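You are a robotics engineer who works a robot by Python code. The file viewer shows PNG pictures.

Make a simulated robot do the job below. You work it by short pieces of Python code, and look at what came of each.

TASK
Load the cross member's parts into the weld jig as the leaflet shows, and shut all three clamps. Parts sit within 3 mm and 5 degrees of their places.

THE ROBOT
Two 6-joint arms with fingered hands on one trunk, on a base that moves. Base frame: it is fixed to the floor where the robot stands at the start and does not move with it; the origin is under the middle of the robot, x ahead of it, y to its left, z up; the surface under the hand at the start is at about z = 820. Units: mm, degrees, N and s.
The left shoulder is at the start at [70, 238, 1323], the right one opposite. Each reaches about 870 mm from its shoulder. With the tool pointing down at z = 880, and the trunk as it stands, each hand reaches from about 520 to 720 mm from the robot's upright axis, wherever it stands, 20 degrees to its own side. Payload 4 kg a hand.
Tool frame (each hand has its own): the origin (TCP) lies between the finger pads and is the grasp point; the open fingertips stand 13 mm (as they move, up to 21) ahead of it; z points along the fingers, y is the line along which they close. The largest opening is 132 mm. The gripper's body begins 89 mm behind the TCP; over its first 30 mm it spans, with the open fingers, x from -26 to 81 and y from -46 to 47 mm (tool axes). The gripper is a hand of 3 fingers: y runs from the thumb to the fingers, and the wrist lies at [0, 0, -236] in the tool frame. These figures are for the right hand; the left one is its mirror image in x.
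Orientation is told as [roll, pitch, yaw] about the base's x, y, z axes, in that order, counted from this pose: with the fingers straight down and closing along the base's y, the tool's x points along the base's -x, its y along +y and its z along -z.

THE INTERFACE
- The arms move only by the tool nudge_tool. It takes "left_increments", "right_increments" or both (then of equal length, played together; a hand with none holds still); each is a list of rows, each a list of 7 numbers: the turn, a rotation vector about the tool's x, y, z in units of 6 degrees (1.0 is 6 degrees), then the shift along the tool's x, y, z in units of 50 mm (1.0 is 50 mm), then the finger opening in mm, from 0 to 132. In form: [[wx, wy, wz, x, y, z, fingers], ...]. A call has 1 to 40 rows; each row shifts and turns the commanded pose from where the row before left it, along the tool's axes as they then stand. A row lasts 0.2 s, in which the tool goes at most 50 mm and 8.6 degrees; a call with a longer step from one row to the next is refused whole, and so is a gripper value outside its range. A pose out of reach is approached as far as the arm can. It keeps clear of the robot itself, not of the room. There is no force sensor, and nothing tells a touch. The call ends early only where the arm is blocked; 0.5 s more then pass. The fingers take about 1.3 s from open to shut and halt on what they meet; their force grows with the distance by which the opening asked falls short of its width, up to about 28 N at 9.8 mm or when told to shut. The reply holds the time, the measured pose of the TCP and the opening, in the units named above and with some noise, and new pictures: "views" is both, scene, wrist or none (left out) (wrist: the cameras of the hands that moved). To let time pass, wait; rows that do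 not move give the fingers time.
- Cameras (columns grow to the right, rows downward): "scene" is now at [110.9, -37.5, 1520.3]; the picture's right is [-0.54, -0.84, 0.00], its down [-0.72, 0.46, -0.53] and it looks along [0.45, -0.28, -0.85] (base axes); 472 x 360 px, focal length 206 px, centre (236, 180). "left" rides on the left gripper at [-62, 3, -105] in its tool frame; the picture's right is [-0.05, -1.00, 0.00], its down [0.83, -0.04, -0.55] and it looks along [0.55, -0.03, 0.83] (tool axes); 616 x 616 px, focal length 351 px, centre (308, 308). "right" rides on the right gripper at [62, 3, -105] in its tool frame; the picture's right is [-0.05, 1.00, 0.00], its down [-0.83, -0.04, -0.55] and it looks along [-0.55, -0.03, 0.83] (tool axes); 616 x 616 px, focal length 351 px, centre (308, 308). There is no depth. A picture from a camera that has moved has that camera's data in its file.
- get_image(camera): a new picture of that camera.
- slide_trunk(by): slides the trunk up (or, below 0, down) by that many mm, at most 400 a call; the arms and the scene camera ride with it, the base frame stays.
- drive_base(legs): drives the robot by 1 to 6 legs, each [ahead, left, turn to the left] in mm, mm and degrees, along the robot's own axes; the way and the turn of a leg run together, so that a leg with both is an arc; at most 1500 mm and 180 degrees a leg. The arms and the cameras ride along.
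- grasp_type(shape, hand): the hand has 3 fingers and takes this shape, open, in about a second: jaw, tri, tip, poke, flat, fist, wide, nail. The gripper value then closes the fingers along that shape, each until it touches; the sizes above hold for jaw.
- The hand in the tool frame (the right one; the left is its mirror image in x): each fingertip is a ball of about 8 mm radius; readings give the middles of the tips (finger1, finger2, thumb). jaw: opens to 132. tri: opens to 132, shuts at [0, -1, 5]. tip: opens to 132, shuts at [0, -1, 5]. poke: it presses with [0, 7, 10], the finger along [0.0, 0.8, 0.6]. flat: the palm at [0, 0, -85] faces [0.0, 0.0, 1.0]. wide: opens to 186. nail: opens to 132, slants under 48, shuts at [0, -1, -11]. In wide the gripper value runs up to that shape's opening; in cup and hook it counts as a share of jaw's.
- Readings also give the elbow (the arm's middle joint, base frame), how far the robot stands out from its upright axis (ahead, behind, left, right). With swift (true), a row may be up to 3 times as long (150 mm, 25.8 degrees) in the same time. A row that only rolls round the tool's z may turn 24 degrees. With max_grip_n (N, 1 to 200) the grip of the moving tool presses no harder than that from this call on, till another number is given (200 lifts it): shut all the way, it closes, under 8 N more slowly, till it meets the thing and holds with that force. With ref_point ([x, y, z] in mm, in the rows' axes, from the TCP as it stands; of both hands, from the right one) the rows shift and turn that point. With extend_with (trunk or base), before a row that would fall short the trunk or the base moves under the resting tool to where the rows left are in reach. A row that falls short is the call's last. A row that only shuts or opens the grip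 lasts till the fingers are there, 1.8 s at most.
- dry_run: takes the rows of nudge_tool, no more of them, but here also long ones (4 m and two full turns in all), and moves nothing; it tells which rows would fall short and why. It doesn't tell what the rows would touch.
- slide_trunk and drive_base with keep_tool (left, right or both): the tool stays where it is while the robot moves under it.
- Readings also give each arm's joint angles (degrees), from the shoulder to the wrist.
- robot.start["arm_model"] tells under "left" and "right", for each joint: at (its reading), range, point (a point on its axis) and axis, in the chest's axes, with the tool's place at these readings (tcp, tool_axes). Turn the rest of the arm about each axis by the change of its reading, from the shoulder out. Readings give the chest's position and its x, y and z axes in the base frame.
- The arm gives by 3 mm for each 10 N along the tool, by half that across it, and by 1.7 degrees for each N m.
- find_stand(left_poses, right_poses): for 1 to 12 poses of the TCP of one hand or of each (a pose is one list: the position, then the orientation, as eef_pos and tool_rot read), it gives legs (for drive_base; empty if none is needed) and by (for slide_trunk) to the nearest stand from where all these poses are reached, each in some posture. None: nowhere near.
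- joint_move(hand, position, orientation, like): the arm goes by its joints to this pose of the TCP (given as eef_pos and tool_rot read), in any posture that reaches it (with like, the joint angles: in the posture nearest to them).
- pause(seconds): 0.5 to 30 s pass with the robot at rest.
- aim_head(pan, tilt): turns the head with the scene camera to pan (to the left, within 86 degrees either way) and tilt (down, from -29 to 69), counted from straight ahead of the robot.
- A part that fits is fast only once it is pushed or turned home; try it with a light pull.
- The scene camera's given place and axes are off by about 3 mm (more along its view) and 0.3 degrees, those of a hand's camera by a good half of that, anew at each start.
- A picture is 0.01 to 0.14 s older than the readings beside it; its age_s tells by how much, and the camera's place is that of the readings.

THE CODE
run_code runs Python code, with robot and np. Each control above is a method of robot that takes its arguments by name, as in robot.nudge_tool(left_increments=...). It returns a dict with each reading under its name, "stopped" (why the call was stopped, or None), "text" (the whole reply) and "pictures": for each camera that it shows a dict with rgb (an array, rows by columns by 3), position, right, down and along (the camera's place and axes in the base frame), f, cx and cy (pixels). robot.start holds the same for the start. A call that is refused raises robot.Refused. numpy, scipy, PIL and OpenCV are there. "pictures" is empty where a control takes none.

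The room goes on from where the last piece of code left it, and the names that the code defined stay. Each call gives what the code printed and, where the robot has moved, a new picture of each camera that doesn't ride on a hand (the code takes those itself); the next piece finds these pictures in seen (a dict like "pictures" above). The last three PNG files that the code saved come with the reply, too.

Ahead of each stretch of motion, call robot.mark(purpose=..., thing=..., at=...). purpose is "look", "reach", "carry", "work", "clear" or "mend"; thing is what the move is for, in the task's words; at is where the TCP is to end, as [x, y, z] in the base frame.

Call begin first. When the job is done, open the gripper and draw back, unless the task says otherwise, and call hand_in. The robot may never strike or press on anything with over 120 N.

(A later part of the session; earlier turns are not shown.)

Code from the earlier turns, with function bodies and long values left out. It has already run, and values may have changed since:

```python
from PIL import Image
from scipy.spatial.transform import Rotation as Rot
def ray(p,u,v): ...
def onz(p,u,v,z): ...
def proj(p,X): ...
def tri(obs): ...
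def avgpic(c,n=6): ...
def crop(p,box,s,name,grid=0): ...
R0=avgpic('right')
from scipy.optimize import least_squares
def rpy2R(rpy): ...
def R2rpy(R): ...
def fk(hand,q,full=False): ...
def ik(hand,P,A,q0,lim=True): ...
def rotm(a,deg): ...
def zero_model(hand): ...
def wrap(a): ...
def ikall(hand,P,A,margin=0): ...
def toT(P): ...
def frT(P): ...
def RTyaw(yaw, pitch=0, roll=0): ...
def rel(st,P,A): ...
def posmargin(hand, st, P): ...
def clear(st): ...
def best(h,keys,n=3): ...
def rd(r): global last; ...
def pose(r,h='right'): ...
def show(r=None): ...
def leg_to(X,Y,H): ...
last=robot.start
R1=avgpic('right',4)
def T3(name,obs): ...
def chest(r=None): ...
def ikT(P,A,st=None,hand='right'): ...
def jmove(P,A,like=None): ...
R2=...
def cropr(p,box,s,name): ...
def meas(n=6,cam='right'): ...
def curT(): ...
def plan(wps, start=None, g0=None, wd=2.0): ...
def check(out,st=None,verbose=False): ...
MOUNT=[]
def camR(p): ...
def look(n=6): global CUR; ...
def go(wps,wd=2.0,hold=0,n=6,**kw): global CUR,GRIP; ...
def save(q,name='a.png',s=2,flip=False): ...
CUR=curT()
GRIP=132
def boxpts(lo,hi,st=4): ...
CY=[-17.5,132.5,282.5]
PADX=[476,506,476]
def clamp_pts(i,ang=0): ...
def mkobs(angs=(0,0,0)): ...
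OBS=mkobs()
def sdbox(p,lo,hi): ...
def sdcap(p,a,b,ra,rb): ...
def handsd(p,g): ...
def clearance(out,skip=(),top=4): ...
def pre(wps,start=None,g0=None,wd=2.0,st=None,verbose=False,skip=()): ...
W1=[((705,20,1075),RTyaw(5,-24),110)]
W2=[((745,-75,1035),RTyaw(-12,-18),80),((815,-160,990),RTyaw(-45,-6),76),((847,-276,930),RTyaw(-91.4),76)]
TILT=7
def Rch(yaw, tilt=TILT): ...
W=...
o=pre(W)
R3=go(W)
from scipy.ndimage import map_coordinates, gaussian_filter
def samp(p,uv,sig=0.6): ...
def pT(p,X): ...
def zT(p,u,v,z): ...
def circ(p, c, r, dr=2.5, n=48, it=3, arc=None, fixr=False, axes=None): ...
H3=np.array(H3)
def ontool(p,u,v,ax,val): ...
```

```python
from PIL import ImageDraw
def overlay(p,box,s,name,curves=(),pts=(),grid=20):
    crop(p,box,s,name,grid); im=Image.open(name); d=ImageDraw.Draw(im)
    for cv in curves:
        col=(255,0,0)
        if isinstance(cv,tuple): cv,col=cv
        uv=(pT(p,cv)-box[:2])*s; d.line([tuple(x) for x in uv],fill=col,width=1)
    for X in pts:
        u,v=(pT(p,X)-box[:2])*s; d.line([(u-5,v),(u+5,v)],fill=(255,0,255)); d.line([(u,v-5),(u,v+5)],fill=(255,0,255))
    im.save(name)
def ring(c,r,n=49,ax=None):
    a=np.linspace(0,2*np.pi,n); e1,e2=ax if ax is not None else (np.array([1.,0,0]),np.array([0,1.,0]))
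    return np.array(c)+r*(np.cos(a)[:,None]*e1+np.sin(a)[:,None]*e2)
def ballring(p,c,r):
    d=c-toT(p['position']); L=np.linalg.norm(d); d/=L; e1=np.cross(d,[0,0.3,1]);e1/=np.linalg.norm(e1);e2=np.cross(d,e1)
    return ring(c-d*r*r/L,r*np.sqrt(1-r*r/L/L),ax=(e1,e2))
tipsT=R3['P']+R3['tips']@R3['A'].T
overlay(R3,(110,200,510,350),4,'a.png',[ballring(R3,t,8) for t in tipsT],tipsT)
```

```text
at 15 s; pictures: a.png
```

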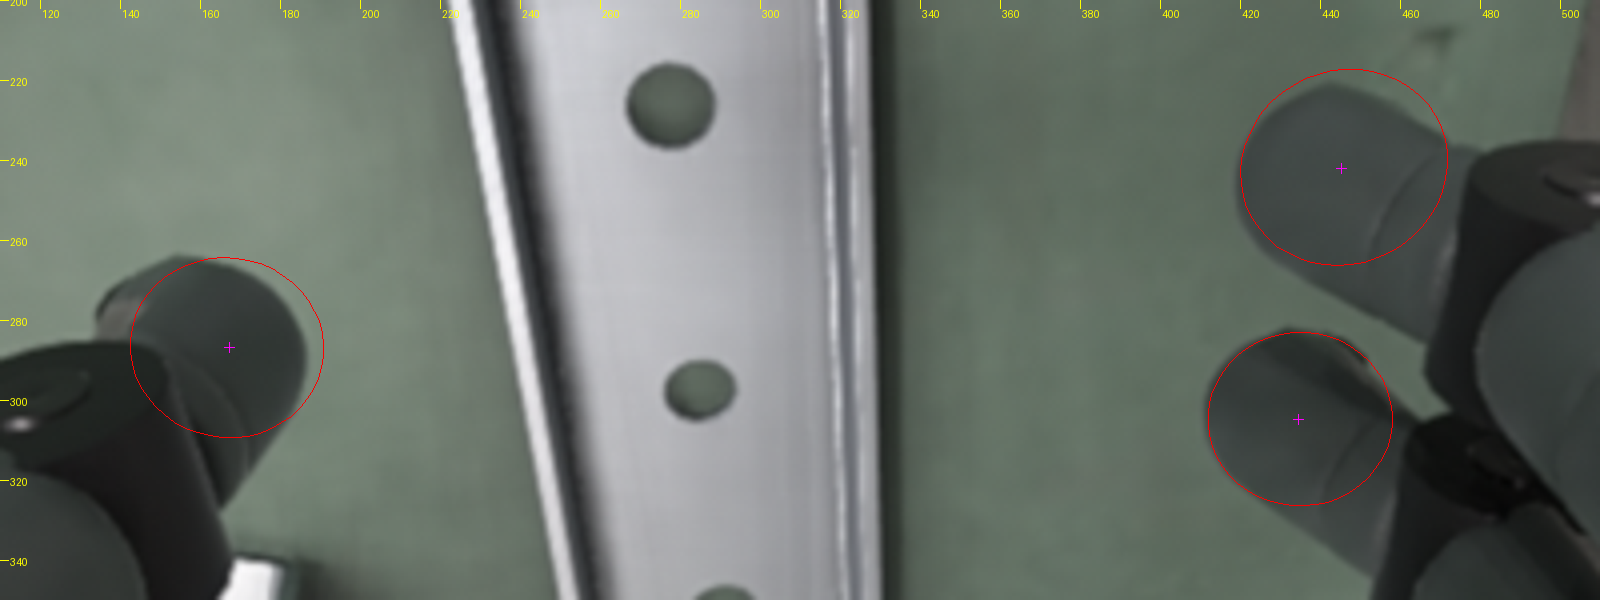

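```python
for i in range(3):
    r=robot.get_image(camera='right'); p=r['pictures']['right']; print(p['position'],p['along'],p['right'])
print(r['text']); print(last['pictures']['right']['position'],last['right_eef_pos'],last['right_tool_rot'])
OB={
'l6':[(R1,188.8,197.9),(R0,283.8,371.2)],
'l5':[(R1,161.8,174),(R0,257.3,364.3),(R3,*pT(R3,H3[0]))],
'l4':[(R1,131.5,147.5),(R0,229,356.6),(R3,*pT(R3,H3[1]))],
'l3':[(R1,101,120.7),(R0,202,349.3),(R3,*pT(R3,H3[2]))],
'l2':[(R1,65.8,90),(R0,172.3,341.8),(R3,*pT(R3,H3[3]))],
'l1':[(R1,29,57),(R0,142,333.6),(R3,*pT(R3,H3[4]))],
'ft':[(R1,199.3,231.8),(R0,302,392.3),(R2,45,94.5)],
'nt':[(R1,220,209.3),(R0,312.5,372.6),(R2,18,38)],
'fib':[(R1,202.7,227.7),(R0,303,385.6),(R2,48.3,81.7)],
'piv':[(R1,410.3,108),(R0,454.7,290.7)],
'scr':[(R1,347,99.5),(R0,386.3,262.3)],
'nut':[(R1,327.5,13.5),(R0,344,219.4)],
's2':[(R1,189.7,60.7),(R0,248.7,288)],
'lTR':[(R1,255.5,341),(R0,396,528),(R2,616-1335/2.5,616-782/2.5)],
}
def corr(p,x):
    Rc=camR(p); R=Rc@Rot.from_rotvec(np.radians(x[3:6])).as_matrix(); q=dict(p)
    q['position']=p['position']+Rc@x[:3]; q['right'],q['down'],q['along']=R.T
    if len(x)>6: q['f']=p['f']*(1+x[6]/100)
    return q
def BA(OB,st=1.7,sr=.2,sf=.01,sp=.5):
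    keys=list(OB); X0=np.array([tri(OB[k])[0] for k in keys])
    def f(x):
        res=[x[:3]/st,x[3:6]/sr,x[6:7]/sf]; X=x[7:].reshape(-1,3)
        for k,Xk in zip(keys,X):
            for p,u,v in OB[k]: res.append((proj(corr(p,x[:7]),Xk)-[u,v])/sp)
        return np.concatenate(res)
    s=least_squares(f,np.r_[np.zeros(7),X0.ravel()],loss='soft_l1'); x=s.x
    print('mount',x[:7].round(2),'cost',round(s.cost,1),'sd',np.sqrt(np.diag(np.linalg.inv(s.jac.T@s.jac)))[:7].round(2))
    for k,Xk in zip(keys,x[7:].reshape(-1,3)):
        print(k,toT(Xk).round(1),[(proj(corr(p,x[:7]),Xk)-[u,v]).round(1).tolist() for p,u,v in OB[k]])
    return x[:7]
BA(OB); BA(OB,5,1,2)
```

```text
[ 702.5 -508.3 1031.3] [-0.1509 -0.5385 -0.829 ] [ 0.8939 -0.4323  0.1181]
[ 702.5 -508.3 1031.3] [-0.1509 -0.5385 -0.829 ] [ 0.8939 -0.4323  0.1181]
[ 702.5 -508.3 1031.3] [-0.1509 -0.5385 -0.829 ] [ 0.8939 -0.4323  0.1181]
taken
[ 702.5 -508.3 1031.3] [686.2, -568.0, 927.6] [6.8, -0.1, -112.9]
mount [ 0.99  0.23  0.07  0.01  0.39  0.06 -0.  ] cost 7.4 sd [1.18 0.94 0.74 0.1  0.14 0.08 0.01]
l6 [ 844.6 -145.3  827.1] [[-0.1, -0.0], [0.1, -0.0]]
l5 [ 844.3 -194.9  825.5] [[-0.3, 0.2], [0.1, -0.2], [-0.0, -0.0]]
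l4 [ 843.2 -246.   824.8] [[0.0, 0.2], [0.4, -0.1], [-0.0, 0.2]]
l3 [ 842.2 -294.4  824. ] [[-0.0, 0.1], [0.2, -0.1], [0.0, 0.1]]
l2 [ 840.9 -345.2  824.7] [[-0.1, -0.0], [0.2, -0.0], [0.0, 0.0]]
l1 [ 839.7 -395.4  824.2] [[-0.8, -0.1], [0.3, 0.1], [-0.1, -0.3]]
ft [ 871.3 -101.9  842.1] [[-0.1, -0.2], [0.1, 0.1], [0.1, -0.0]]
nt [ 818.2 -100.2  842.7] [[0.1, 0.0], [-0.2, 0.3], [0.0, -0.1]]
fib [ 868.7 -101.1  827.2] [[0.1, -0.3], [-0.1, -0.0], [0.0, 0.1]]
piv [543.6 -30.2 960.6] [[0.5, 0.1], [-0.5, 0.0]]
scr [581.3 -70.5 843. ] [[0.1, 0.0], [-0.1, 0.0]]
nut [ 540.1 -152.4  849.6] [[0.1, 0.0], [-0.2, 0.0]]
s2 [ 696.4 -246.   823.6] [[0.0, 0.0], [-0.0, 0.0]]
lTR [ 8.0700e+02 -4.0000e-01  1.0887e+03] [[-0.3, -0.6], [0.2, 0.9], [0.1, -0.1]]
mount [-0.33  1.39  0.65  0.13  0.53  0.15 -0.34] cost 5.6 sd [1.74 1.66 1.43 0.17 0.19 0.13 0.39]
l6 [ 843.6 -145.7  828.2] [[-0.1, -0.0], [0.1, -0.0]]
l5 [ 843.5 -195.5  826.2] [[-0.3, 0.1], [-0.0, -0.3], [-0.0, -0.0]]
l4 [ 842.4 -246.4  825.5] [[0.1, 0.2], [0.4, -0.1], [-0.0, 0.2]]
l3 [ 841.4 -294.7  824.6] [[0.0, 0.1], [0.1, -0.1], [0.0, 0.1]]
l2 [ 840.1 -345.5  825.2] [[-0.0, -0.0], [0.1, -0.0], [0.0, 0.0]]
l1 [ 838.9 -395.6  824.6] [[-0.7, -0.2], [0.3, 0.2], [-0.1, -0.3]]
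ft [ 871.  -102.1  842.3] [[-0.0, -0.1], [0.0, 0.0], [0.0, 0.0]]
nt [ 817.9 -100.4  843. ] [[0.1, 0.2], [-0.3, 0.2], [0.0, -0.1]]
fib [ 868.3 -101.4  827.4] [[0.2, -0.2], [-0.1, -0.1], [0.0, 0.2]]
piv [543.5 -30.5 961.9] [[0.4, 0.1], [-0.4, 0.0]]
scr [580.7 -70.9 844.7] [[0.1, 0.0], [-0.1, 0.0]]
nut [ 539.6 -152.7  851.2] [[0.1, 0.0], [-0.1, 0.0]]
s2 [ 695.6 -246.3  824.6] [[0.0, 0.0], [-0.1, 0.0]]
lTR [ 8.0720e+02 -1.0000e+00  1.0892e+03] [[-0.3, -0.8], [0.3, 0.7], [0.1, -0.1]]
at 15 s; pictures: none, as the robot has not moved
```

```python
XC=np.array([1.0,.2,.1,.02,.39,.06,0])
RAW={'R0':R0,'R1':R1,'R2':R2,'R3':R3}
MOUNT+= [(np.array([62,3,-105.]),MOUNT[0][1])]*5
def raw(q): return q.get('raw',q)
def cal(q):
    r=raw(q); c=corr(r,XC); c['raw']=r; return c
_look=look
def look(n=6): return cal(_look(n))
def handsd(p,g):
    d={'palm':sdbox(p,(-28,-46,-138),(28,46,-85)),'wrist':np.minimum(sdcap(p,(0,0,-150),(0,0,-200),36,36),sdcap(p,(0,0,-235),(0,0,-237),60,60)),
       'cam':np.minimum(sdbox(p,(45,-24,-140),(85,28,-90)),sdbox(p,(28,-15,-195),(85,15,-130)))}
    yt=g/2+8; ym=30+g*.36; yd=g*.42+22; fs=[]
    for x,s in [(12,1),(-12,1),(0,-1)]:
        fs+= [sdcap(p,(x,s*32,-90),(x,s*ym,-50),13,12),sdcap(p,(x,s*ym,-50),(x,s*yd,-18),12,10),sdcap(p,(x,s*yd,-18),(x,s*yt,5),10,8)]
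    d['fing']=np.min(fs,0); return d
R3=look(); print(CUR[0])
A=Rch(-91.3,5)
R4=go([((842.8,-270.3,875),A,70,30),((842.8,-270.3,846),A,70,15)]); save(R4); print(R4['tips'])
```

```text
[ 847.15351306 -279.192194    926.92648287]
rows 6 min margin 48 at row 0 q=[-18.0, 68.0, 0.0, 74.0, 70.0, -61.0, 34.0]
t 17.4 stopped None | T pos [ 840.8 -268.6  847.2] rpyT [  5.3  -0.1 -91.4] w 69.3 q [-5.4, 52.6, 0.0, 60.6, 56.2, -63.0, 25.2] | base [129. -86.] 47.7 chest z 1413.3
  avg [ 840.9 -268.9  848. ] [  5.22  -0.18 -91.49] err [-1.9  1.4  2. ] [-0.19 -0.21 -0.19]
[[ 11.5  43.5   5.2]
 [-12.5  43.    5.2]
 [  0.1 -43.8   3.3]]
at 17 s; pictures: scene, a.png
```

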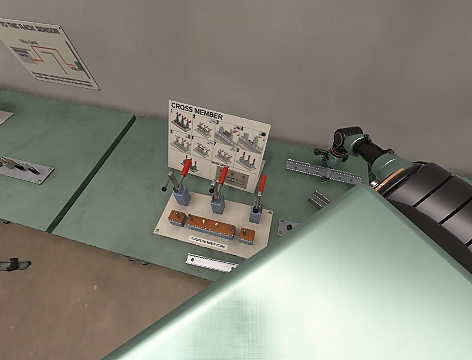

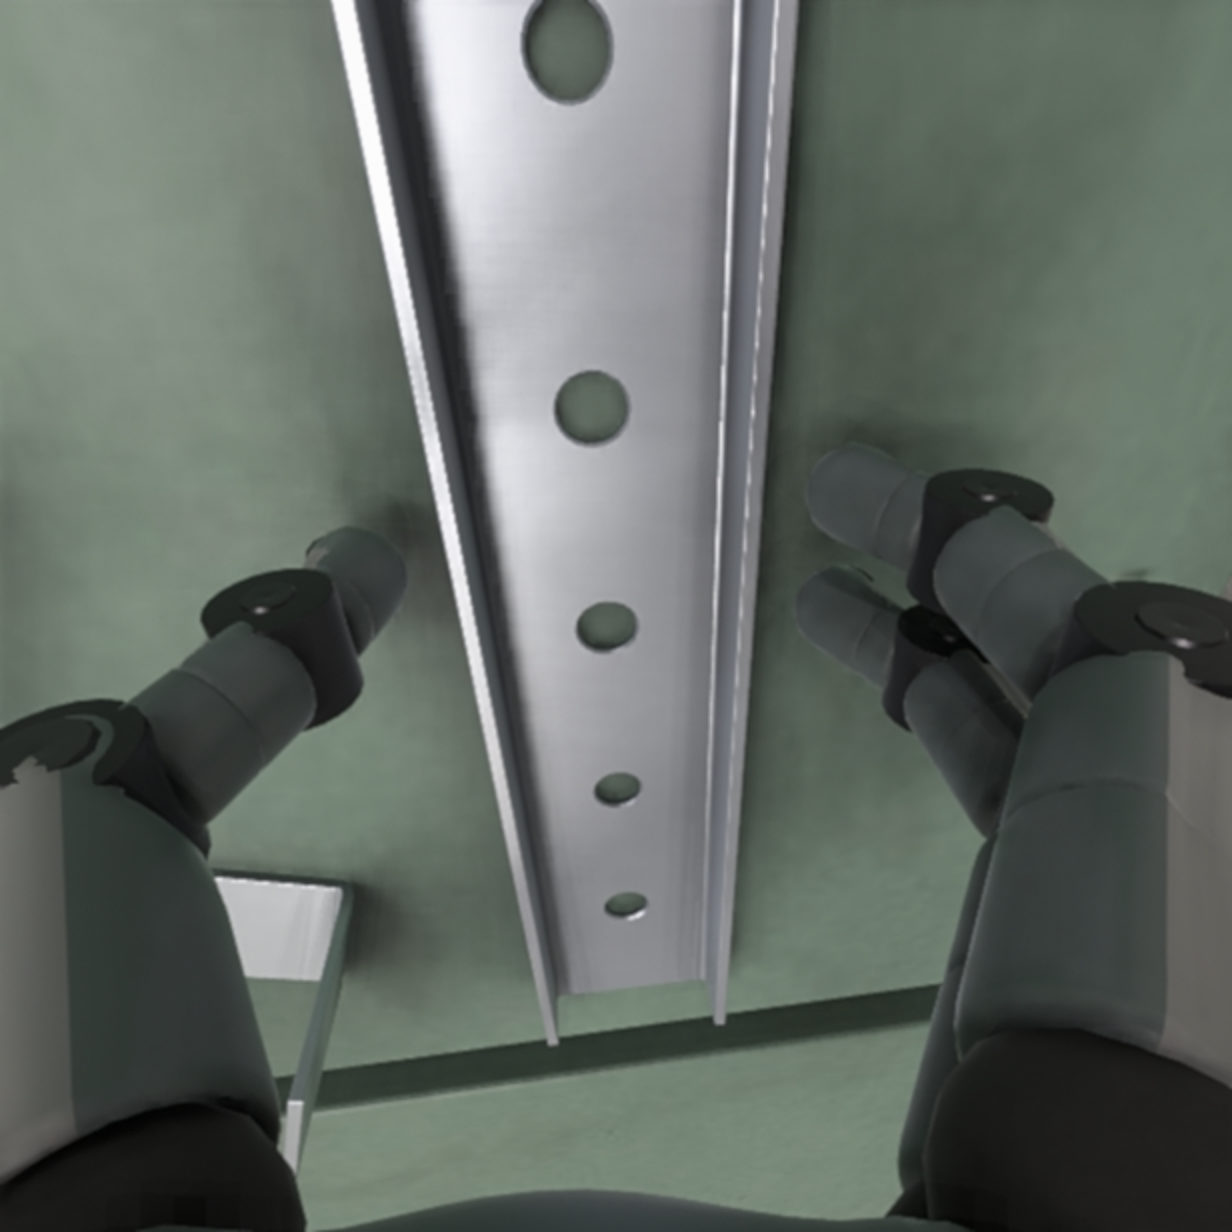

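```python
def holes(p,guess,z,r=6.4,pr=True,**kw):
    out=[]
    for g in guess:
        c,rr,e=circ(p,(g[0],g[1],z),r,**kw); out.append(c)
        if pr: print('  ',c.round(2),'r',round(rr,2),'e',round(e,2))
    return np.array(out)
G0=[(844.3,-195),(843.2,-246),(842.2,-294.4),(840.9,-345.2),(839.7,-395.4)]
for z in [823,825]:
    print(z); a=holes(R3,G0,z); b=holes(R4,G0,z); print((b-a).round(2)[:,:2].tolist())
overlay(R4,(130,0,470,540),2.5,'a.png',[ring(c,6.3) for c in b]+[ballring(R4,t,8) for t in R4['P']+R4['tips']@R4['A'].T])
```

```text
823
   [ 844.45 -194.6   823.  ] r 6.39 e 0.09
   [ 843.25 -246.13  823.  ] r 6.93 e 0.05
   [ 842.23 -294.63  823.  ] r 6.8 e 0.14
   [ 840.93 -346.1   823.  ] r 6.19 e 0.12
   [ 839.77 -396.5   823.  ] r 6.33 e 0.18
   [ 843.73 -194.95  823.  ] r 6.72 e 0.05
   [ 842.31 -247.43  823.  ] r 6.99 e 0.09
   [ 841.06 -296.75  823.  ] r 6.87 e 0.11
   [ 839.68 -349.27  823.  ] r 6.21 e 0.22
   [ 838.48 -400.32  823.  ] r 6.25 e 0.14
[[-0.72, -0.35], [-0.94, -1.31], [-1.17, -2.12], [-1.25, -3.16], [-1.29, -3.83]]
825
   [ 844.42 -194.81  825.  ] r 6.33 e 0.1
   [ 843.22 -245.85  825.  ] r 6.86 e 0.05
   [ 842.24 -293.89  825.  ] r 6.72 e 0.15
   [ 840.92 -344.87  825.  ] r 6.13 e 0.12
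   [ 839.79 -394.78  825.  ] r 6.27 e 0.18
   [ 843.63 -195.13  825.  ] r 6.62 e 0.05
   [ 842.23 -246.81  825.  ] r 6.88 e 0.09
   [ 841.  -295.4  825. ] r 6.78 e 0.11
   [ 839.68 -347.05  825.  ] r 6.07 e 0.18
   [ 838.52 -397.43  825.  ] r 6.16 e 0.2
[[-0.79, -0.32], [-0.99, -0.96], [-1.24, -1.51], [-1.24, -2.17], [-1.27, -2.66]]
at 17 s; pictures: a.png
```

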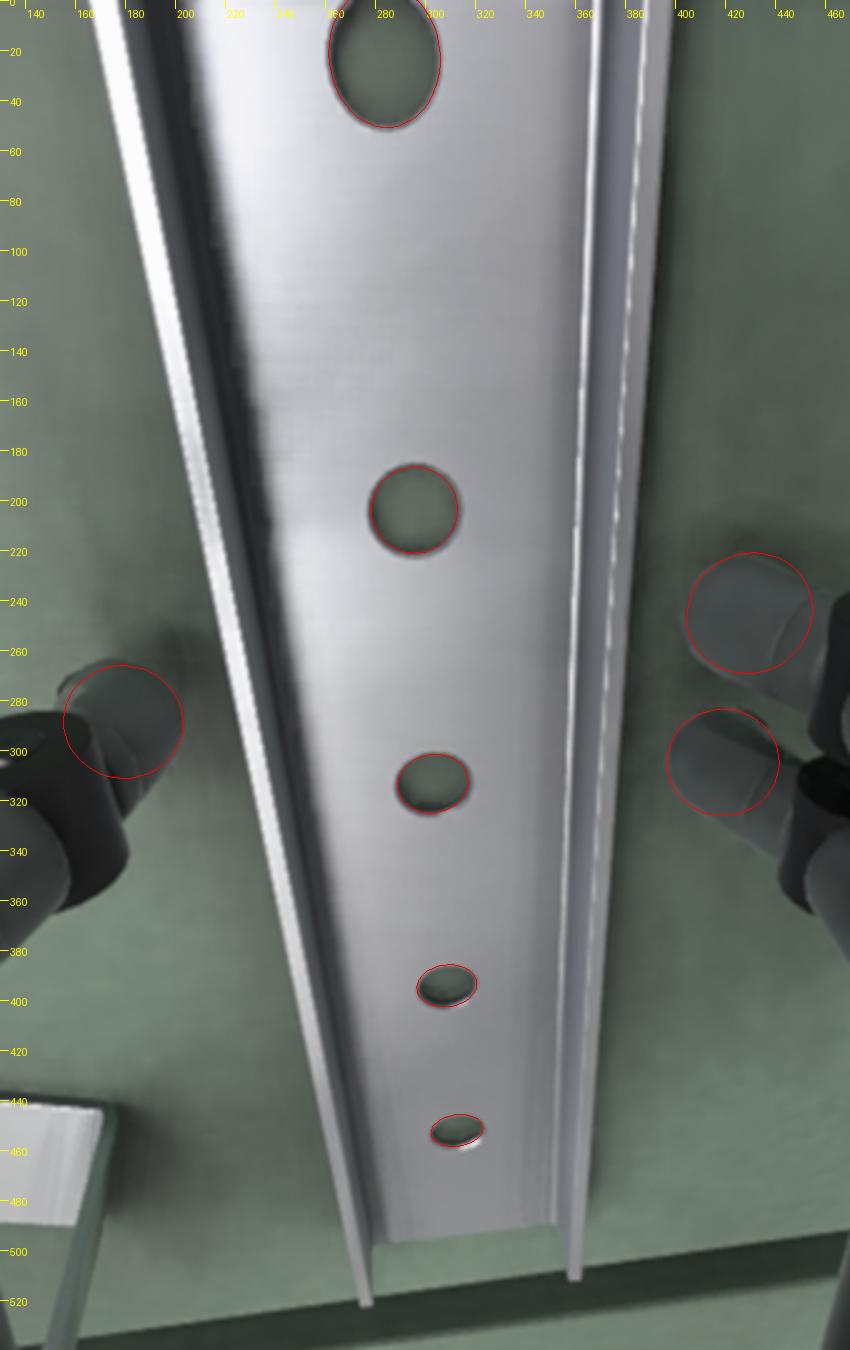

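```python
for i in range(3):
    r=robot.dry_run(right_increments=[[0,0,0,0,0,0,70]]); t=np.array(r['right fingertips at the last pose, as now bent (base frame)']); print(t.tolist(), toT(t).round(1).tolist())
print((R4['P']+R4['tips']@R4['A'].T).round(1).tolist())
for i in range(3): print(robot.get_image(camera='right')['pictures']['right']['position'])
c,C=chest(); P,A=fk('right',last['right_joint angles']); print(toT(c+C@P), last['chest position'], last['chest axes'])
print([ (np.round(m[0],1)) for m in MOUNT])
```

```text
[[729.0, -563.0, 845.0], [720.0, -585.0, 845.0], [645.0, -540.0, 838.0]] [[884.2, -258.2, 845.0], [883.8, -282.0, 845.0], [797.6, -267.4, 838.0]]
[[729.0, -563.0, 845.0], [720.0, -585.0, 845.0], [645.0, -540.0, 838.0]] [[884.2, -258.2, 845.0], [883.8, -282.0, 845.0], [797.6, -267.4, 838.0]]
[[729.0, -563.0, 845.0], [720.0, -585.0, 845.0], [645.0, -540.0, 838.0]] [[884.2, -258.2, 845.0], [883.8, -282.0, 845.0], [797.6, -267.4, 838.0]]
[[885.0, -258.5, 846.7], [883.8, -282.5, 846.8], [797.6, -267.7, 840.7]]
[ 703.2 -497.4  952.6]
[ 703.2 -497.4  952.6]
[ 703.2 -497.4  952.6]
[ 838.72343864 -269.95723953  847.52118165] [87.2, -123.8, 1413.3] [[0.8966, 0.4429, -0.0018], [-0.4429, 0.8966, 0.0006], [0.0018, 0.0003, 1.0]]
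[array([  61.2,    4.1, -104. ]), array([  62.,    3., -105.]), array([  62.,    3., -105.]), array([  62.,    3., -105.]), array([  62.,    3., -105.]), array([  62.,    3., -105.]), array([  61.8,    3.7, -105.6])]
at 17 s; pictures: scene
```

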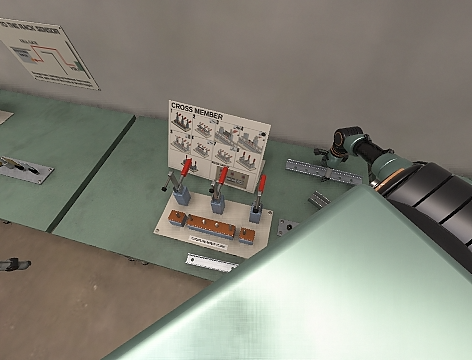

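```python
def grip(g,n=4,extra=0,**kw):
    global GRIP
    r=rd(robot.nudge_tool(right_increments=[[0,0,0,0,0,0,g]]*(1+extra),views='wrist',**kw)); GRIP=g
    p=r['pictures']['right']; P,A=pose(r); MOUNT.append((A.T@(p['position']-P),A.T@camR(p)))
    q=look(n); show(); print('  avg',q['P'].round(1),R2rpy(q['A']).round(2),q['tips'].tolist()); return q
def gog(wps,g,wd=2.0,n=6,**kw):
    # path, then a row that only works the fingers, in one call
    global GRIP
    rows,out=plan(wps,wd=wd); txt,m=check(out); print(txt); assert m>1.5
    rows+=[[0,0,0,0,0,0,rows[-1][6]],[0,0,0,0,0,0,g]]
    r=rd(robot.nudge_tool(right_increments=rows,views='wrist',**kw)); GRIP=g
    p=r['pictures']['right']; P,A=pose(r); MOUNT.append((A.T@(p['position']-P),A.T@camR(p)))
    q=look(n); show(); print('  avg',q['P'].round(1),R2rpy(q['A']).round(2),'err',(q['P']-out[-1][0]).round(1),q['tips'].tolist()); return q
R5=gog([(CUR[0]+[.8,-1.6,-6.5],None,70,8)],0,wd=1); save(R5)
```

```text
rows 2 min margin 52 at row 0 q=[-4.0, 52.0, 0.0, 59.0, 55.0, -63.0, 24.0]
t 19.6 stopped None | T pos [ 839.8 -270.6  839.4] rpyT [  5.2  -0.1 -91.3] w 50.4 q [-4.1, 51.4, 0.0, 58.6, 55.4, -62.5, 23.8] | base [129. -86.] 47.7 chest z 1413.3
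  avg [ 840.8 -271.   837.9] [  5.09  -0.15 -91.48] err [-0.9 -0.5 -3.5] [[11.5, 34.5, 5.8], [-12.0, 33.1, 5.0], [-0.2, -33.0, 4.5]]
at 20 s; pictures: scene, a.png
```

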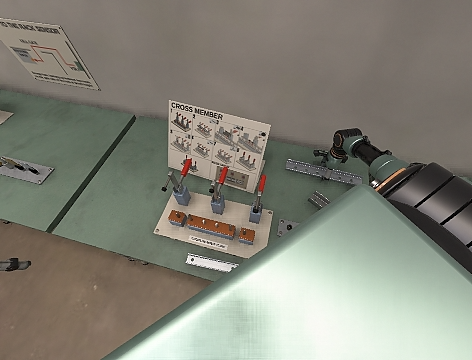

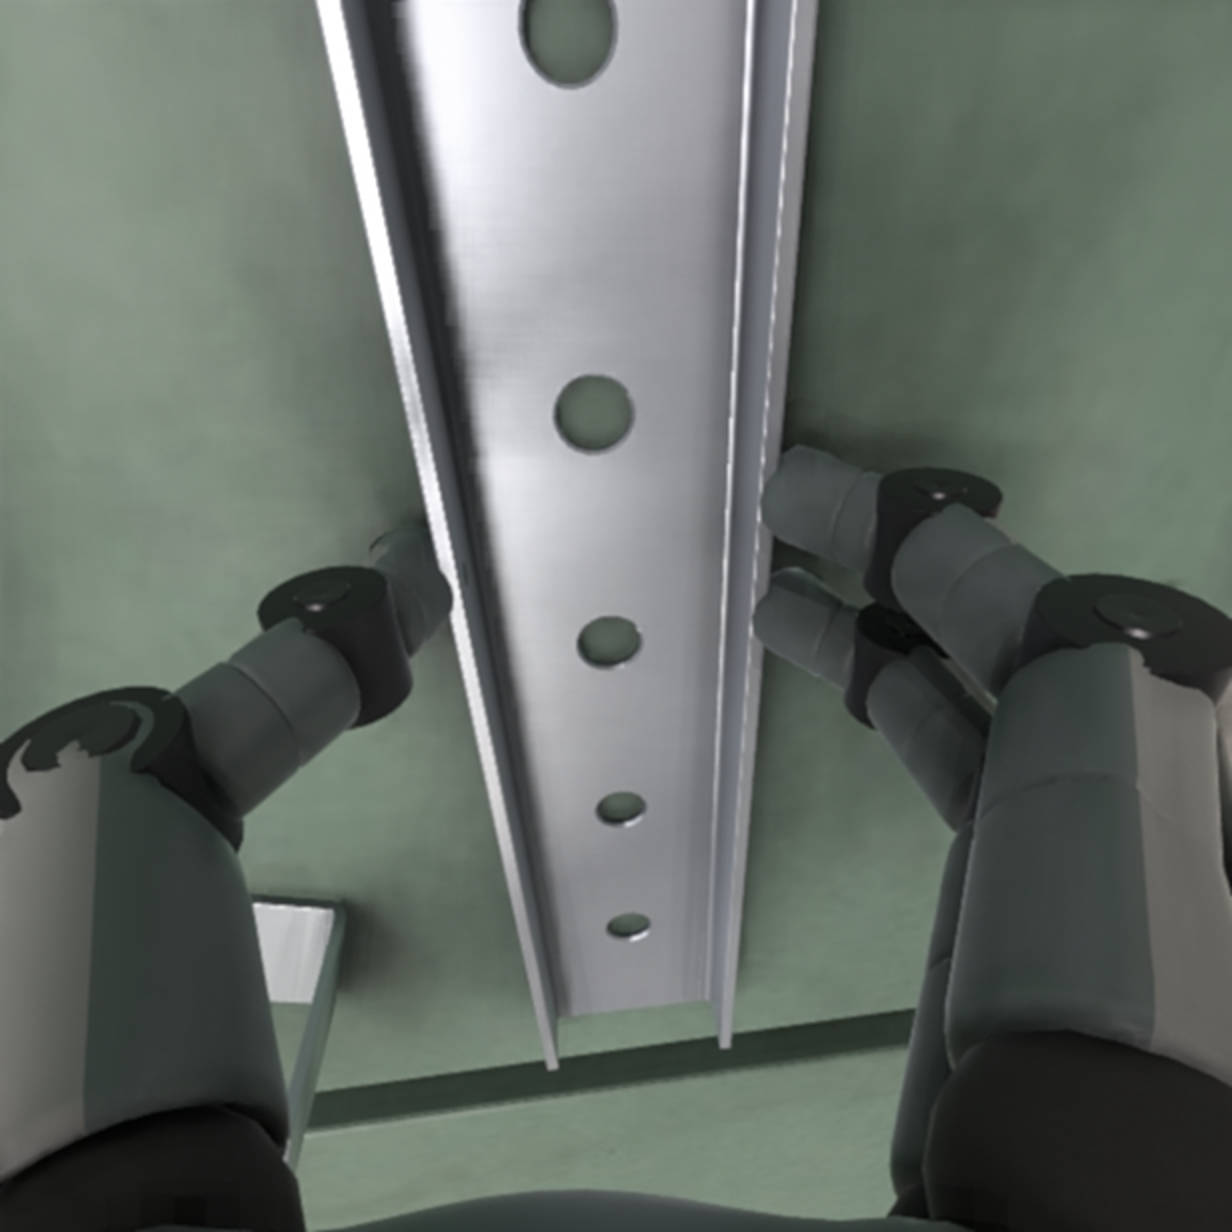

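```python
def toolcam(p):
    # the same picture with the camera placed in the tool frame (base axes slots reused so that pT/zT work in tool coordinates)
    q=dict(p); q.pop('raw',None); P,A=p['P'],p['A']
    q['position']=frT((toT(p['position'])-P)@A)
    for k in ['right','down','along']: q[k]=frT(toT(p[k])@A)
    return q
def fitpart(p,c0,R0_,hs,r,n=40,it=3,dr=2.0,roll_prior=None,pr=True):
    # hs: hole offsets along the part's y axis; returns part pose (bench frame of picture p)
    c=np.array(c0,float);R=R0_.copy()
    for k in range(it):
        uv=[];rr=[]
        for h,rh in zip(hs,r):
            cc,r2,e=circ(p,c+R[:,1]*h,rh,dr=dr if k==0 else 1.3,axes=(R[:,0],R[:,1])); uv.append(pT(p,cc)); rr.append(r2)
        uv=np.array(uv)
        def f(x):
            Rn=R@Rot.from_rotvec(np.radians([x[3],0,x[4]])).as_matrix()
            return (pT(p,c+x[:3]+np.outer(hs,Rn[:,1]))-uv).ravel()
        s=least_squares(f,np.zeros(5)); c=c+s.x[:3]; R=R@Rot.from_rotvec(np.radians([s.x[3],0,s.x[4]])).as_matrix()
    if pr: print('part',c.round(2),'rot',Rot.from_matrix(R).as_euler('xyz',degrees=True).round(2),'r',np.round(rr,2),'res',abs(s.fun).max().round(2))
    return c,R
HS=[75,24,-24,-75,-125]; HR=[6.3,6.8,6.8,6.2,6.2]
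for p in [R3,R4,R5]: c,R=fitpart(p,(842,-270.5,825),rotm([0,0,1],-1.4),HS,HR)
LONG_t=(c-R5['P'])@R5['A']; LONG_R=R5['A'].T@R; print(LONG_t)
POS=[((456,132,895),Rch(-90,5)),((456,132,975),Rch(-90,5)),((390,132,965),Rch(-90,5)),((390,-20,965),Rch(-90,5)),((686,-268,838),Rch(-119,5)),((686,-268,920),Rch(-119,5)),
((540,-152,840),RTyaw(0)),((540,-152,930),RTyaw(0)),((540,-206,930),RTyaw(0)),((548,-312,860),RTyaw(0)),((548,-312,950),RTyaw(0)),((548,-258,950),RTyaw(0)),((456,207,905),RTyaw(0)),((456,207,975),RTyaw(0)),((456,57,975),RTyaw(0)),((456,157,960),RTyaw(0)),((420,-80,965),RTyaw(0))]
def mg(st,P,A):
    so=[(q,m) for q,m in ikall('right',*rel(st,P,A),margin=-40) if q[5]<0 and q[1]<90]
    return min(so[0][1],78-so[0][0][1],so[0][0][3]-22) if so else -99
res=[]
for X in range(-110,41,30):
  for Y in range(-200,21,30):
    for H in [32,36,40,44,48,52]:
        st=[X,Y,H,91]; ms=[]
        for P,A in POS:
            ms.append(mg(st,P,A))
            if ms[-1]<0: break
        res.append((min(ms),st,np.round(ms).tolist()))
res.sort(key=lambda x:-x[0])
for r in res[:8]: print(r)
```

```text
part [ 842.69 -269.86  825.15] rot [ 0.09 -0.   -1.34] r [6.31 6.87 6.76 6.15 6.25] res 0.19
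part [ 841.59 -270.28  826.61] rot [ 0.04  0.   -1.47] r [6.51 6.79 6.66 5.98 6.09] res 0.12
part [ 841.53 -270.22  825.83] rot [ 0.81  0.   -1.42] r [7.07 6.72 6.58 5.97 6.07] res 0.65
[ 0.8062102  -0.36612299 12.12465838]
(np.float64(-0.00474154926769188), [10, -140, 44, 91], [4.0, -0.0])
(np.float64(-0.01550679191331028), [-80, -140, 40, 91], [10.0, 8.0, -0.0])
(np.float64(-0.05749816683510289), [-50, -50, 44, 91], [18.0, 5.0, 6.0, 5.0, 21.0, 21.0, 37.0, 20.0, -0.0])
(np.float64(-0.09623859777650523), [-80, -200, 48, 91], [15.0, 14.0, 6.0, 5.0, 9.0, 33.0, 31.0, 18.0, 23.0, 26.0, -0.0])
(np.float64(-0.09652308183908076), [10, -140, 40, 91], [-0.0])
(np.float64(-0.12129308673320338), [-20, 10, 40, 91], [16.0, 4.0, -0.0])
(np.float64(-0.135955500178369), [-20, -110, 48, 91], [14.0, 6.0, -0.0])
(np.float64(-0.2508936568690956), [10, -20, 48, 91], [16.0, 2.0, -0.0])
at 20 s; pictures: none, as the robot has not moved
```

```python
res=[]
for t in [91,130,165]:
 for X in range(-110,71,30):
  for Y in range(-170,71,30):
    for H in [32,36,40,44,48,52]:
        st=[X,Y,H,t]; ms=[]
        for P,A in POS:
            ms.append(mg(st,P,A))
            if ms[-1]<-3: break
        if len(ms)==len(POS): res.append((round(min(ms),1),st,np.round(ms).astype(int).tolist()))
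res.sort(key=lambda x:-x[0])
for t in [91,130,165]:
    for r in [r for r in res if r[1][3]==t][:5]: print(r)
```

```text
(np.float64(-0.1), [-50, -140, 44, 130], [12, 10, 1, 11, 6, 36, 36, 23, 30, 30, 6, 21, 0, 9, 9, 11, 8])
(np.float64(1.1), [-20, -140, 48, 165], [13, 11, 3, 16, 13, 32, 43, 31, 33, 30, 1, 17, 11, 10, 13, 13, 15])
(np.float64(-0.1), [-20, -110, 44, 165], [11, 9, 0, 15, 7, 34, 42, 30, 35, 32, 7, 20, 10, 8, 13, 10, 15])
(np.float64(-2.4), [-20, -80, 44, 165], [13, 11, 2, 18, 5, 31, 44, 34, 29, 29, -2, 13, 11, 9, 12, 12, 18])
at 20 s; pictures: none, as the robot has not moved
```

```python
POS[2]=((430,132,965),Rch(-90,5)); POS[1]=((456,132,965),Rch(-90,5)); POS[3]=((400,20,965),Rch(-90,5))
def search(POS,ts,Xs,Ys,Hs,top=4,cut=-3):
    res=[]
    for t in ts:
     for X in Xs:
      for Y in Ys:
        for H in Hs:
            st=[X,Y,H,t]; ms=[]
            for P,A in POS:
                ms.append(mg(st,P,A))
                if ms[-1]<cut: break
            if len(ms)==len(POS): res.append((round(float(min(ms)),1),st,np.round(ms).astype(int).tolist()))
    res.sort(key=lambda x:-x[0])
    for t in ts:
        for r in [r for r in res if r[1][3]==t][:top]: print(r)
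search(POS,[91,130,160],range(-90,41,20),range(-190,1,20),[40,44,48,52])
print('first part only')
search(POS[:9]+POS[15:],[91,130,160],range(-70,91,20),range(-190,41,30),[40,44,48,52])
```

```text
(1.8, [-70, -110, 40, 91], [11, 9, 6, 6, 4, 32, 30, 18, 24, 27, 4, 19, 9, 7, 4, 10, 2])
(0.6, [-70, -130, 40, 91], [10, 8, 5, 7, 4, 32, 29, 16, 21, 30, 10, 24, 1, 7, 5, 9, 1])
(0.1, [-50, -130, 40, 91], [8, 5, 2, 5, 19, 31, 29, 15, 22, 28, 4, 22, 6, 5, 4, 7, 0])
(-1.8, [-30, -150, 40, 91], [4, 2, -2, -1, 29, 29, 27, 13, 19, 30, 6, 25, 4, 2, 5, 4, 0])
(2.6, [-50, -130, 44, 130], [13, 11, 8, 12, 6, 35, 37, 24, 31, 29, 3, 19, 9, 9, 9, 12, 9])
(2.2, [-30, -150, 44, 130], [9, 7, 4, 7, 20, 35, 35, 22, 28, 31, 5, 22, 2, 6, 9, 9, 7])
(1.6, [-30, -110, 40, 130], [8, 5, 2, 6, 15, 37, 35, 22, 28, 31, 8, 23, 6, 4, 9, 7, 7])
(0.9, [-30, -90, 40, 130], [9, 7, 3, 9, 14, 35, 36, 24, 32, 29, 1, 18, 7, 5, 8, 8, 9])
(3.2, [-10, -130, 44, 160], [9, 7, 3, 6, 17, 35, 40, 27, 34, 33, 9, 23, 8, 6, 13, 8, 13])
(2.5, [-10, -70, 40, 160], [9, 6, 3, 9, 10, 35, 41, 29, 34, 31, 6, 19, 7, 4, 12, 7, 15])
(1.9, [-10, -110, 44, 160], [10, 8, 4, 9, 17, 33, 41, 29, 34, 31, 2, 18, 9, 6, 12, 9, 14])
(1.8, [10, -170, 48, 160], [9, 6, 3, 4, 30, 33, 39, 26, 34, 33, 4, 22, 2, 6, 13, 8, 13])
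first part only
(4.5, [-50, -70, 40, 91], [12, 10, 6, 5, 18, 30, 32, 23, 23, 9, 5])
(4.4, [-70, -190, 52, 91], [19, 14, 12, 4, 21, 26, 33, 23, 22, 16, 4])
(4.3, [-30, -130, 48, 91], [14, 9, 8, 4, 32, 20, 34, 27, 12, 9, 5])
(4.3, [-30, -100, 44, 91], [11, 9, 5, 5, 32, 24, 33, 25, 17, 9, 4])
(10.9, [-30, -40, 44, 130], [17, 13, 12, 11, 15, 23, 41, 25, 11, 11, 21])
(10.7, [-50, -130, 48, 130], [17, 15, 12, 11, 13, 28, 39, 29, 25, 16, 12])
(10.6, [-30, -160, 52, 130], [17, 16, 12, 11, 27, 23, 39, 31, 21, 16, 11])
(10.6, [-30, -100, 48, 130], [16, 14, 11, 11, 23, 23, 41, 29, 16, 14, 15])
(13.8, [-10, -100, 52, 160], [19, 17, 14, 16, 22, 20, 43, 27, 14, 17, 23])
(13.6, [-30, -130, 52, 160], [19, 18, 15, 16, 14, 25, 46, 33, 22, 19, 19])
(12.8, [-30, -160, 52, 160], [17, 16, 13, 16, 14, 28, 43, 33, 28, 17, 16])
(11.8, [-10, -130, 52, 160], [17, 16, 12, 16, 24, 23, 45, 33, 21, 17, 18])
at 20 s; pictures: none, as the robot has not moved
```

```python
robot.mark(purpose='carry',thing='long channel',at=frT([454,132,895]).tolist())
CUR=(np.array([840.8,-270.5,839.3]),Rch(-91.4,5.1))
R6=go([(CUR[0]+[0,0,15],None,0,12),(CUR[0]+[0,0,75],None,0,30)]); save(R6)
c,R=fitpart(R6,R6['P']+R6['A']@LONG_t,R6['A']@LONG_R,HS,HR,dr=3); print((c-R6['P'])@R6['A'])
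```

```text
rows 6 min margin 50 at row 5 q=[-16.0, 66.0, 0.0, 73.0, 68.0, -64.0, 34.0]
t 21.3 stopped None | T pos [ 841.8 -271.   913.8] rpyT [  5.2  -0.1 -91.3] w 50.2 q [-17.2, 66.5, 0.0, 74.2, 68.6, -62.8, 34.8] | base [129. -86.] 47.7 chest z 1413.5
  avg [ 840.5 -271.2  914.3] [  5.21  -0.13 -91.46] err [-0.3 -0.7 -0. ] [-0.13 -0.1  -0.06]
part [ 840.94 -270.88  900.7 ] rot [ 0.63 -0.12 -1.44] r [6.78 6.49 6.75 6.12 6.22] res 0.87
[ 0.34435457 -0.83175169 13.55457145]
at 21 s; pictures: scene, a.png
```

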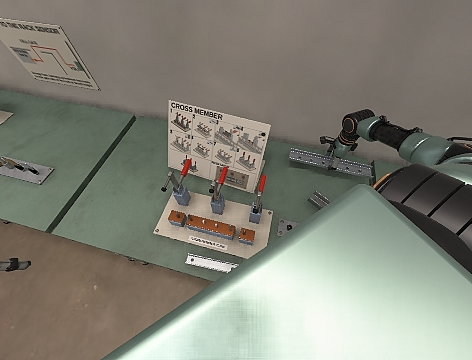

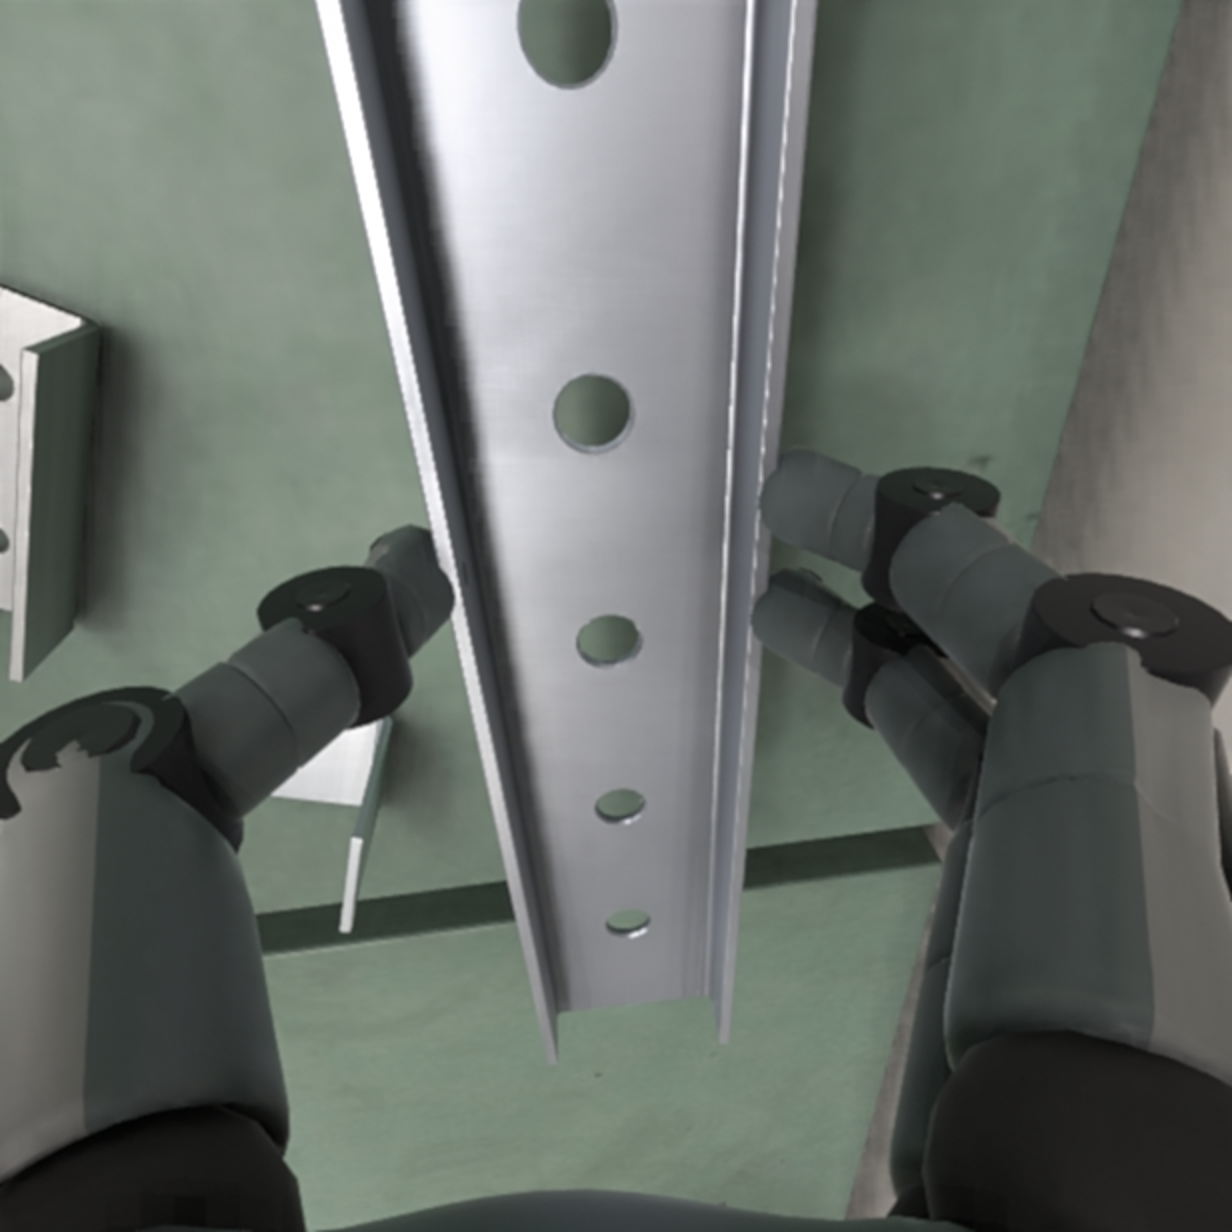

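```python
rd(robot.slide_trunk(by=50)); show()
l=leg_to(-25,-125,48); print(l)
rd(robot.drive_base(legs=[l])); show()
R7=look(); print(R7['P'],R2rpy(R7['A'])); save(R7)
```

```text
t 22.5 stopped None | T pos [ 842.2 -269.9  963. ] rpyT [  5.   -0.1 -91.4] w 50.2 q [-17.2, 66.6, 0.0, 74.2, 68.7, -62.9, 34.8] | base [129. -86.] 47.7 chest z 1461.6
[-131.98538938947547, 88.04467461205047, 0.3000000000000007]
t 24.6 stopped None | T pos [ 688.8 -305.   964.4] rpyT [  5.1  -0.1 -90.9] w 50.2 q [-17.2, 66.6, 0.0, 74.3, 68.6, -62.9, 34.8] | base [ -27. -126.] 48.0 chest z 1461.5
[ 688.56054894 -304.47899588  965.50737096] [  5.24311193  -0.14929807 -90.87596601]
at 25 s; pictures: scene, a.png
```

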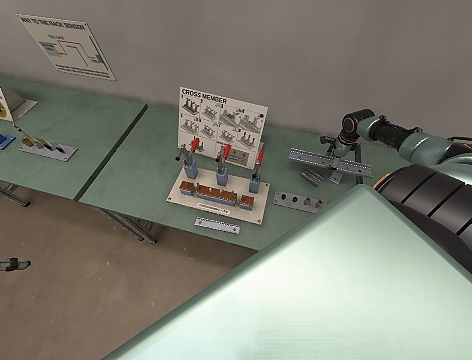

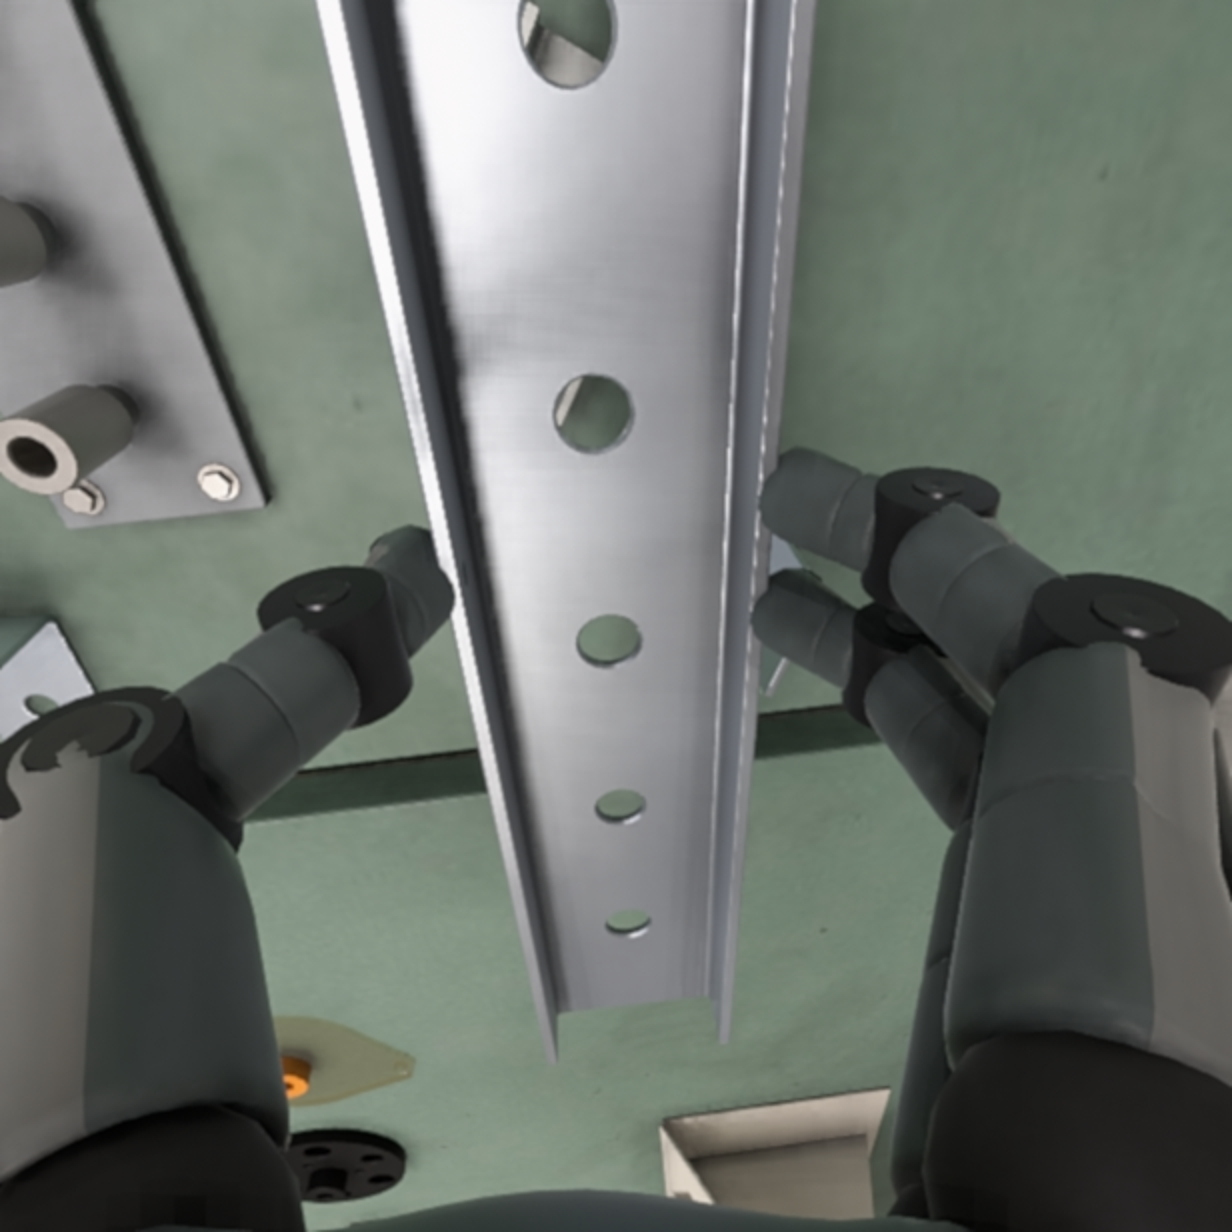

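```python
HELD=None
_handsd=handsd
def handsd(p,g):
    d=_handsd(p,HELD[3] if HELD else g)
    if HELD: d['part']=sdbox((p-HELD[0])@HELD[1],*HELD[2])
    return d
HELD=(LONG_t,LONG_R,((-27,-170,-3),(27,170,18)),52)
A=Rch(-90,5)
W=[((500,-250,968),A,0),((405,-130,966),A,0),((395,132,957),A,0)]
o=pre(W,wd=3)
R8=go(W,wd=3); save(R8)
```

```text
rows 18 min margin -99 at row 3 q=[0.0, 0.0, 0.0, 0.0, 0.0, 0.0, 0.0] [(('clampR', 'fing'), (21.3, 12)), (('pins', 'fing'), (23.7, 14)), (('pins', 'part'), (24.9, 9)), (('postR', 'part'), (30.5, 6))]
rows 18 min margin -99 at row 3 q=[0.0, 0.0, 0.0, 0.0, 0.0, 0.0, 0.0]
Traceback (most recent call last):
  File "code31", line 12, in <module>
    R8=go(W,wd=3); save(R8)
  File "code16", line 42, in go
    assert m>1.5,'margin'
           ^^^^^
AssertionError: margin
at 25 s; pictures: none, as the robot has not moved
```

```python
W=[((590,-240,938),Rch(-76,5),0),((470,-170,940),Rch(-72,5),0),((402,-60,955),Rch(-84,5),0),((395,132,957),A,0)]
o=pre(W,wd=3,verbose=True)
```

```text
[ 682. -300.  964.] [  5.  -0. -90.] [-17.  66.   0.  75.  68. -63.  35.] 49
[ 666. -289.  959.] [  5.  -0. -87.] [-20.  67.   0.  80.  67. -62.  37.] 46
[ 638. -271.  951.] [  5.  -0. -83.] [-24.  67.   0.  86.  65. -60.  39.] 42
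[ 604. -249.  944.] [  5.  -0. -79.] [-27.  65.   0.  93.  60. -60.  42.] 39
[ 569. -228.  940.] [  5.  -0. -76.] [-29.  63.   0. 100.  55. -62.  45.] 37
[ 533. -207.  939.] [  5.   0. -74.] [-30.  59.   0. 106.  49. -66.  48.] 36
[ 499. -184.  940.] [  5.   0. -73.] [-29.  53.   0. 112.  42. -72.  50.] 32
[ 469. -157.  942.] [  5.   0. -74.] [-27.  43.   0. 116.  34. -80.  51.] 28
[ 443. -126.  946.] [  5.   0. -77.] [-23.  32.   0. 119.  25. -88.  49.] 25
[423. -90. 950.] [  5.   0. -80.] [-19.  19.   0. 119.  14. -95.  47.] 20
[409. -53. 954.] [  5.   0. -83.] [-15.   8.   0. 118.   4. -99.  44.] 16
[401. -13. 955.] [  5.   0. -85.] [ -10.   -2.    0.  114.   -5. -101.   42.] 14
[399.  28. 956.] [  5.   0. -87.] [  -5.   -8.    0.  109.  -12. -100.   41.] 15
[397.  70. 956.] [  5.   0. -88.] [  1. -13.   0. 103. -17. -99.  43.] 10
[396. 104. 957.] [  5.   0. -89.] [  5. -16.   0.  97. -20. -98.  45.] 7
[395. 124. 957.] [  5.   0. -90.] [  8. -18.   0.  93. -22. -97.  47.] 5
[395. 132. 957.] [  5.   0. -90.] [  9. -18.   0.  91. -22. -96.  47.] 5
rows 17 min margin 5 at row 16 q=[9.0, -18.0, 0.0, 91.0, -22.0, -96.0, 47.0] [(('postR', 'part'), (13.2, 5)), (('pins', 'part'), (17.8, 7)), (('clampR', 'fing'), (20.6, 10)), (('pins', 'fing'), (21.4, 13))]
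at 25 s; pictures: none, as the robot has not moved
```

```python
W=[((580,-245,938),Rch(-73,5),0),((465,-175,940),Rch(-70,5),0),((400,-60,955),Rch(-84,5),0),((395,132,957),A,0)]
o=pre(W,wd=3)
R8=go(W,wd=3); save(R8)
```

```text
rows 17 min margin 5 at row 16 q=[9.0, -18.0, 0.0, 91.0, -22.0, -96.0, 47.0] [(('pins', 'part'), (20.0, 7)), (('pins', 'fing'), (21.8, 13)), (('clampR', 'fing'), (22.8, 10)), (('postR', 'part'), (27.7, 5))]
rows 17 min margin 5 at row 16 q=[9.0, -18.0, 0.0, 91.0, -22.0, -96.0, 47.0]
t 28.3 stopped None | T pos [398.8  39.7 955.2] rpyT [  4.9   0.2 -87. ] w 50.1 q [-4.5, -9.5, 0.0, 108.6, -13.0, -99.8, 41.2] | base [ -27. -126.] 48.0 chest z 1463.2
  avg [399.2  38.  955.3] [  5.03   0.16 -86.93] err [  4.2 -94.   -1.7] [ 0.16 -0.03  3.07]
at 28 s; pictures: scene, a.png
```

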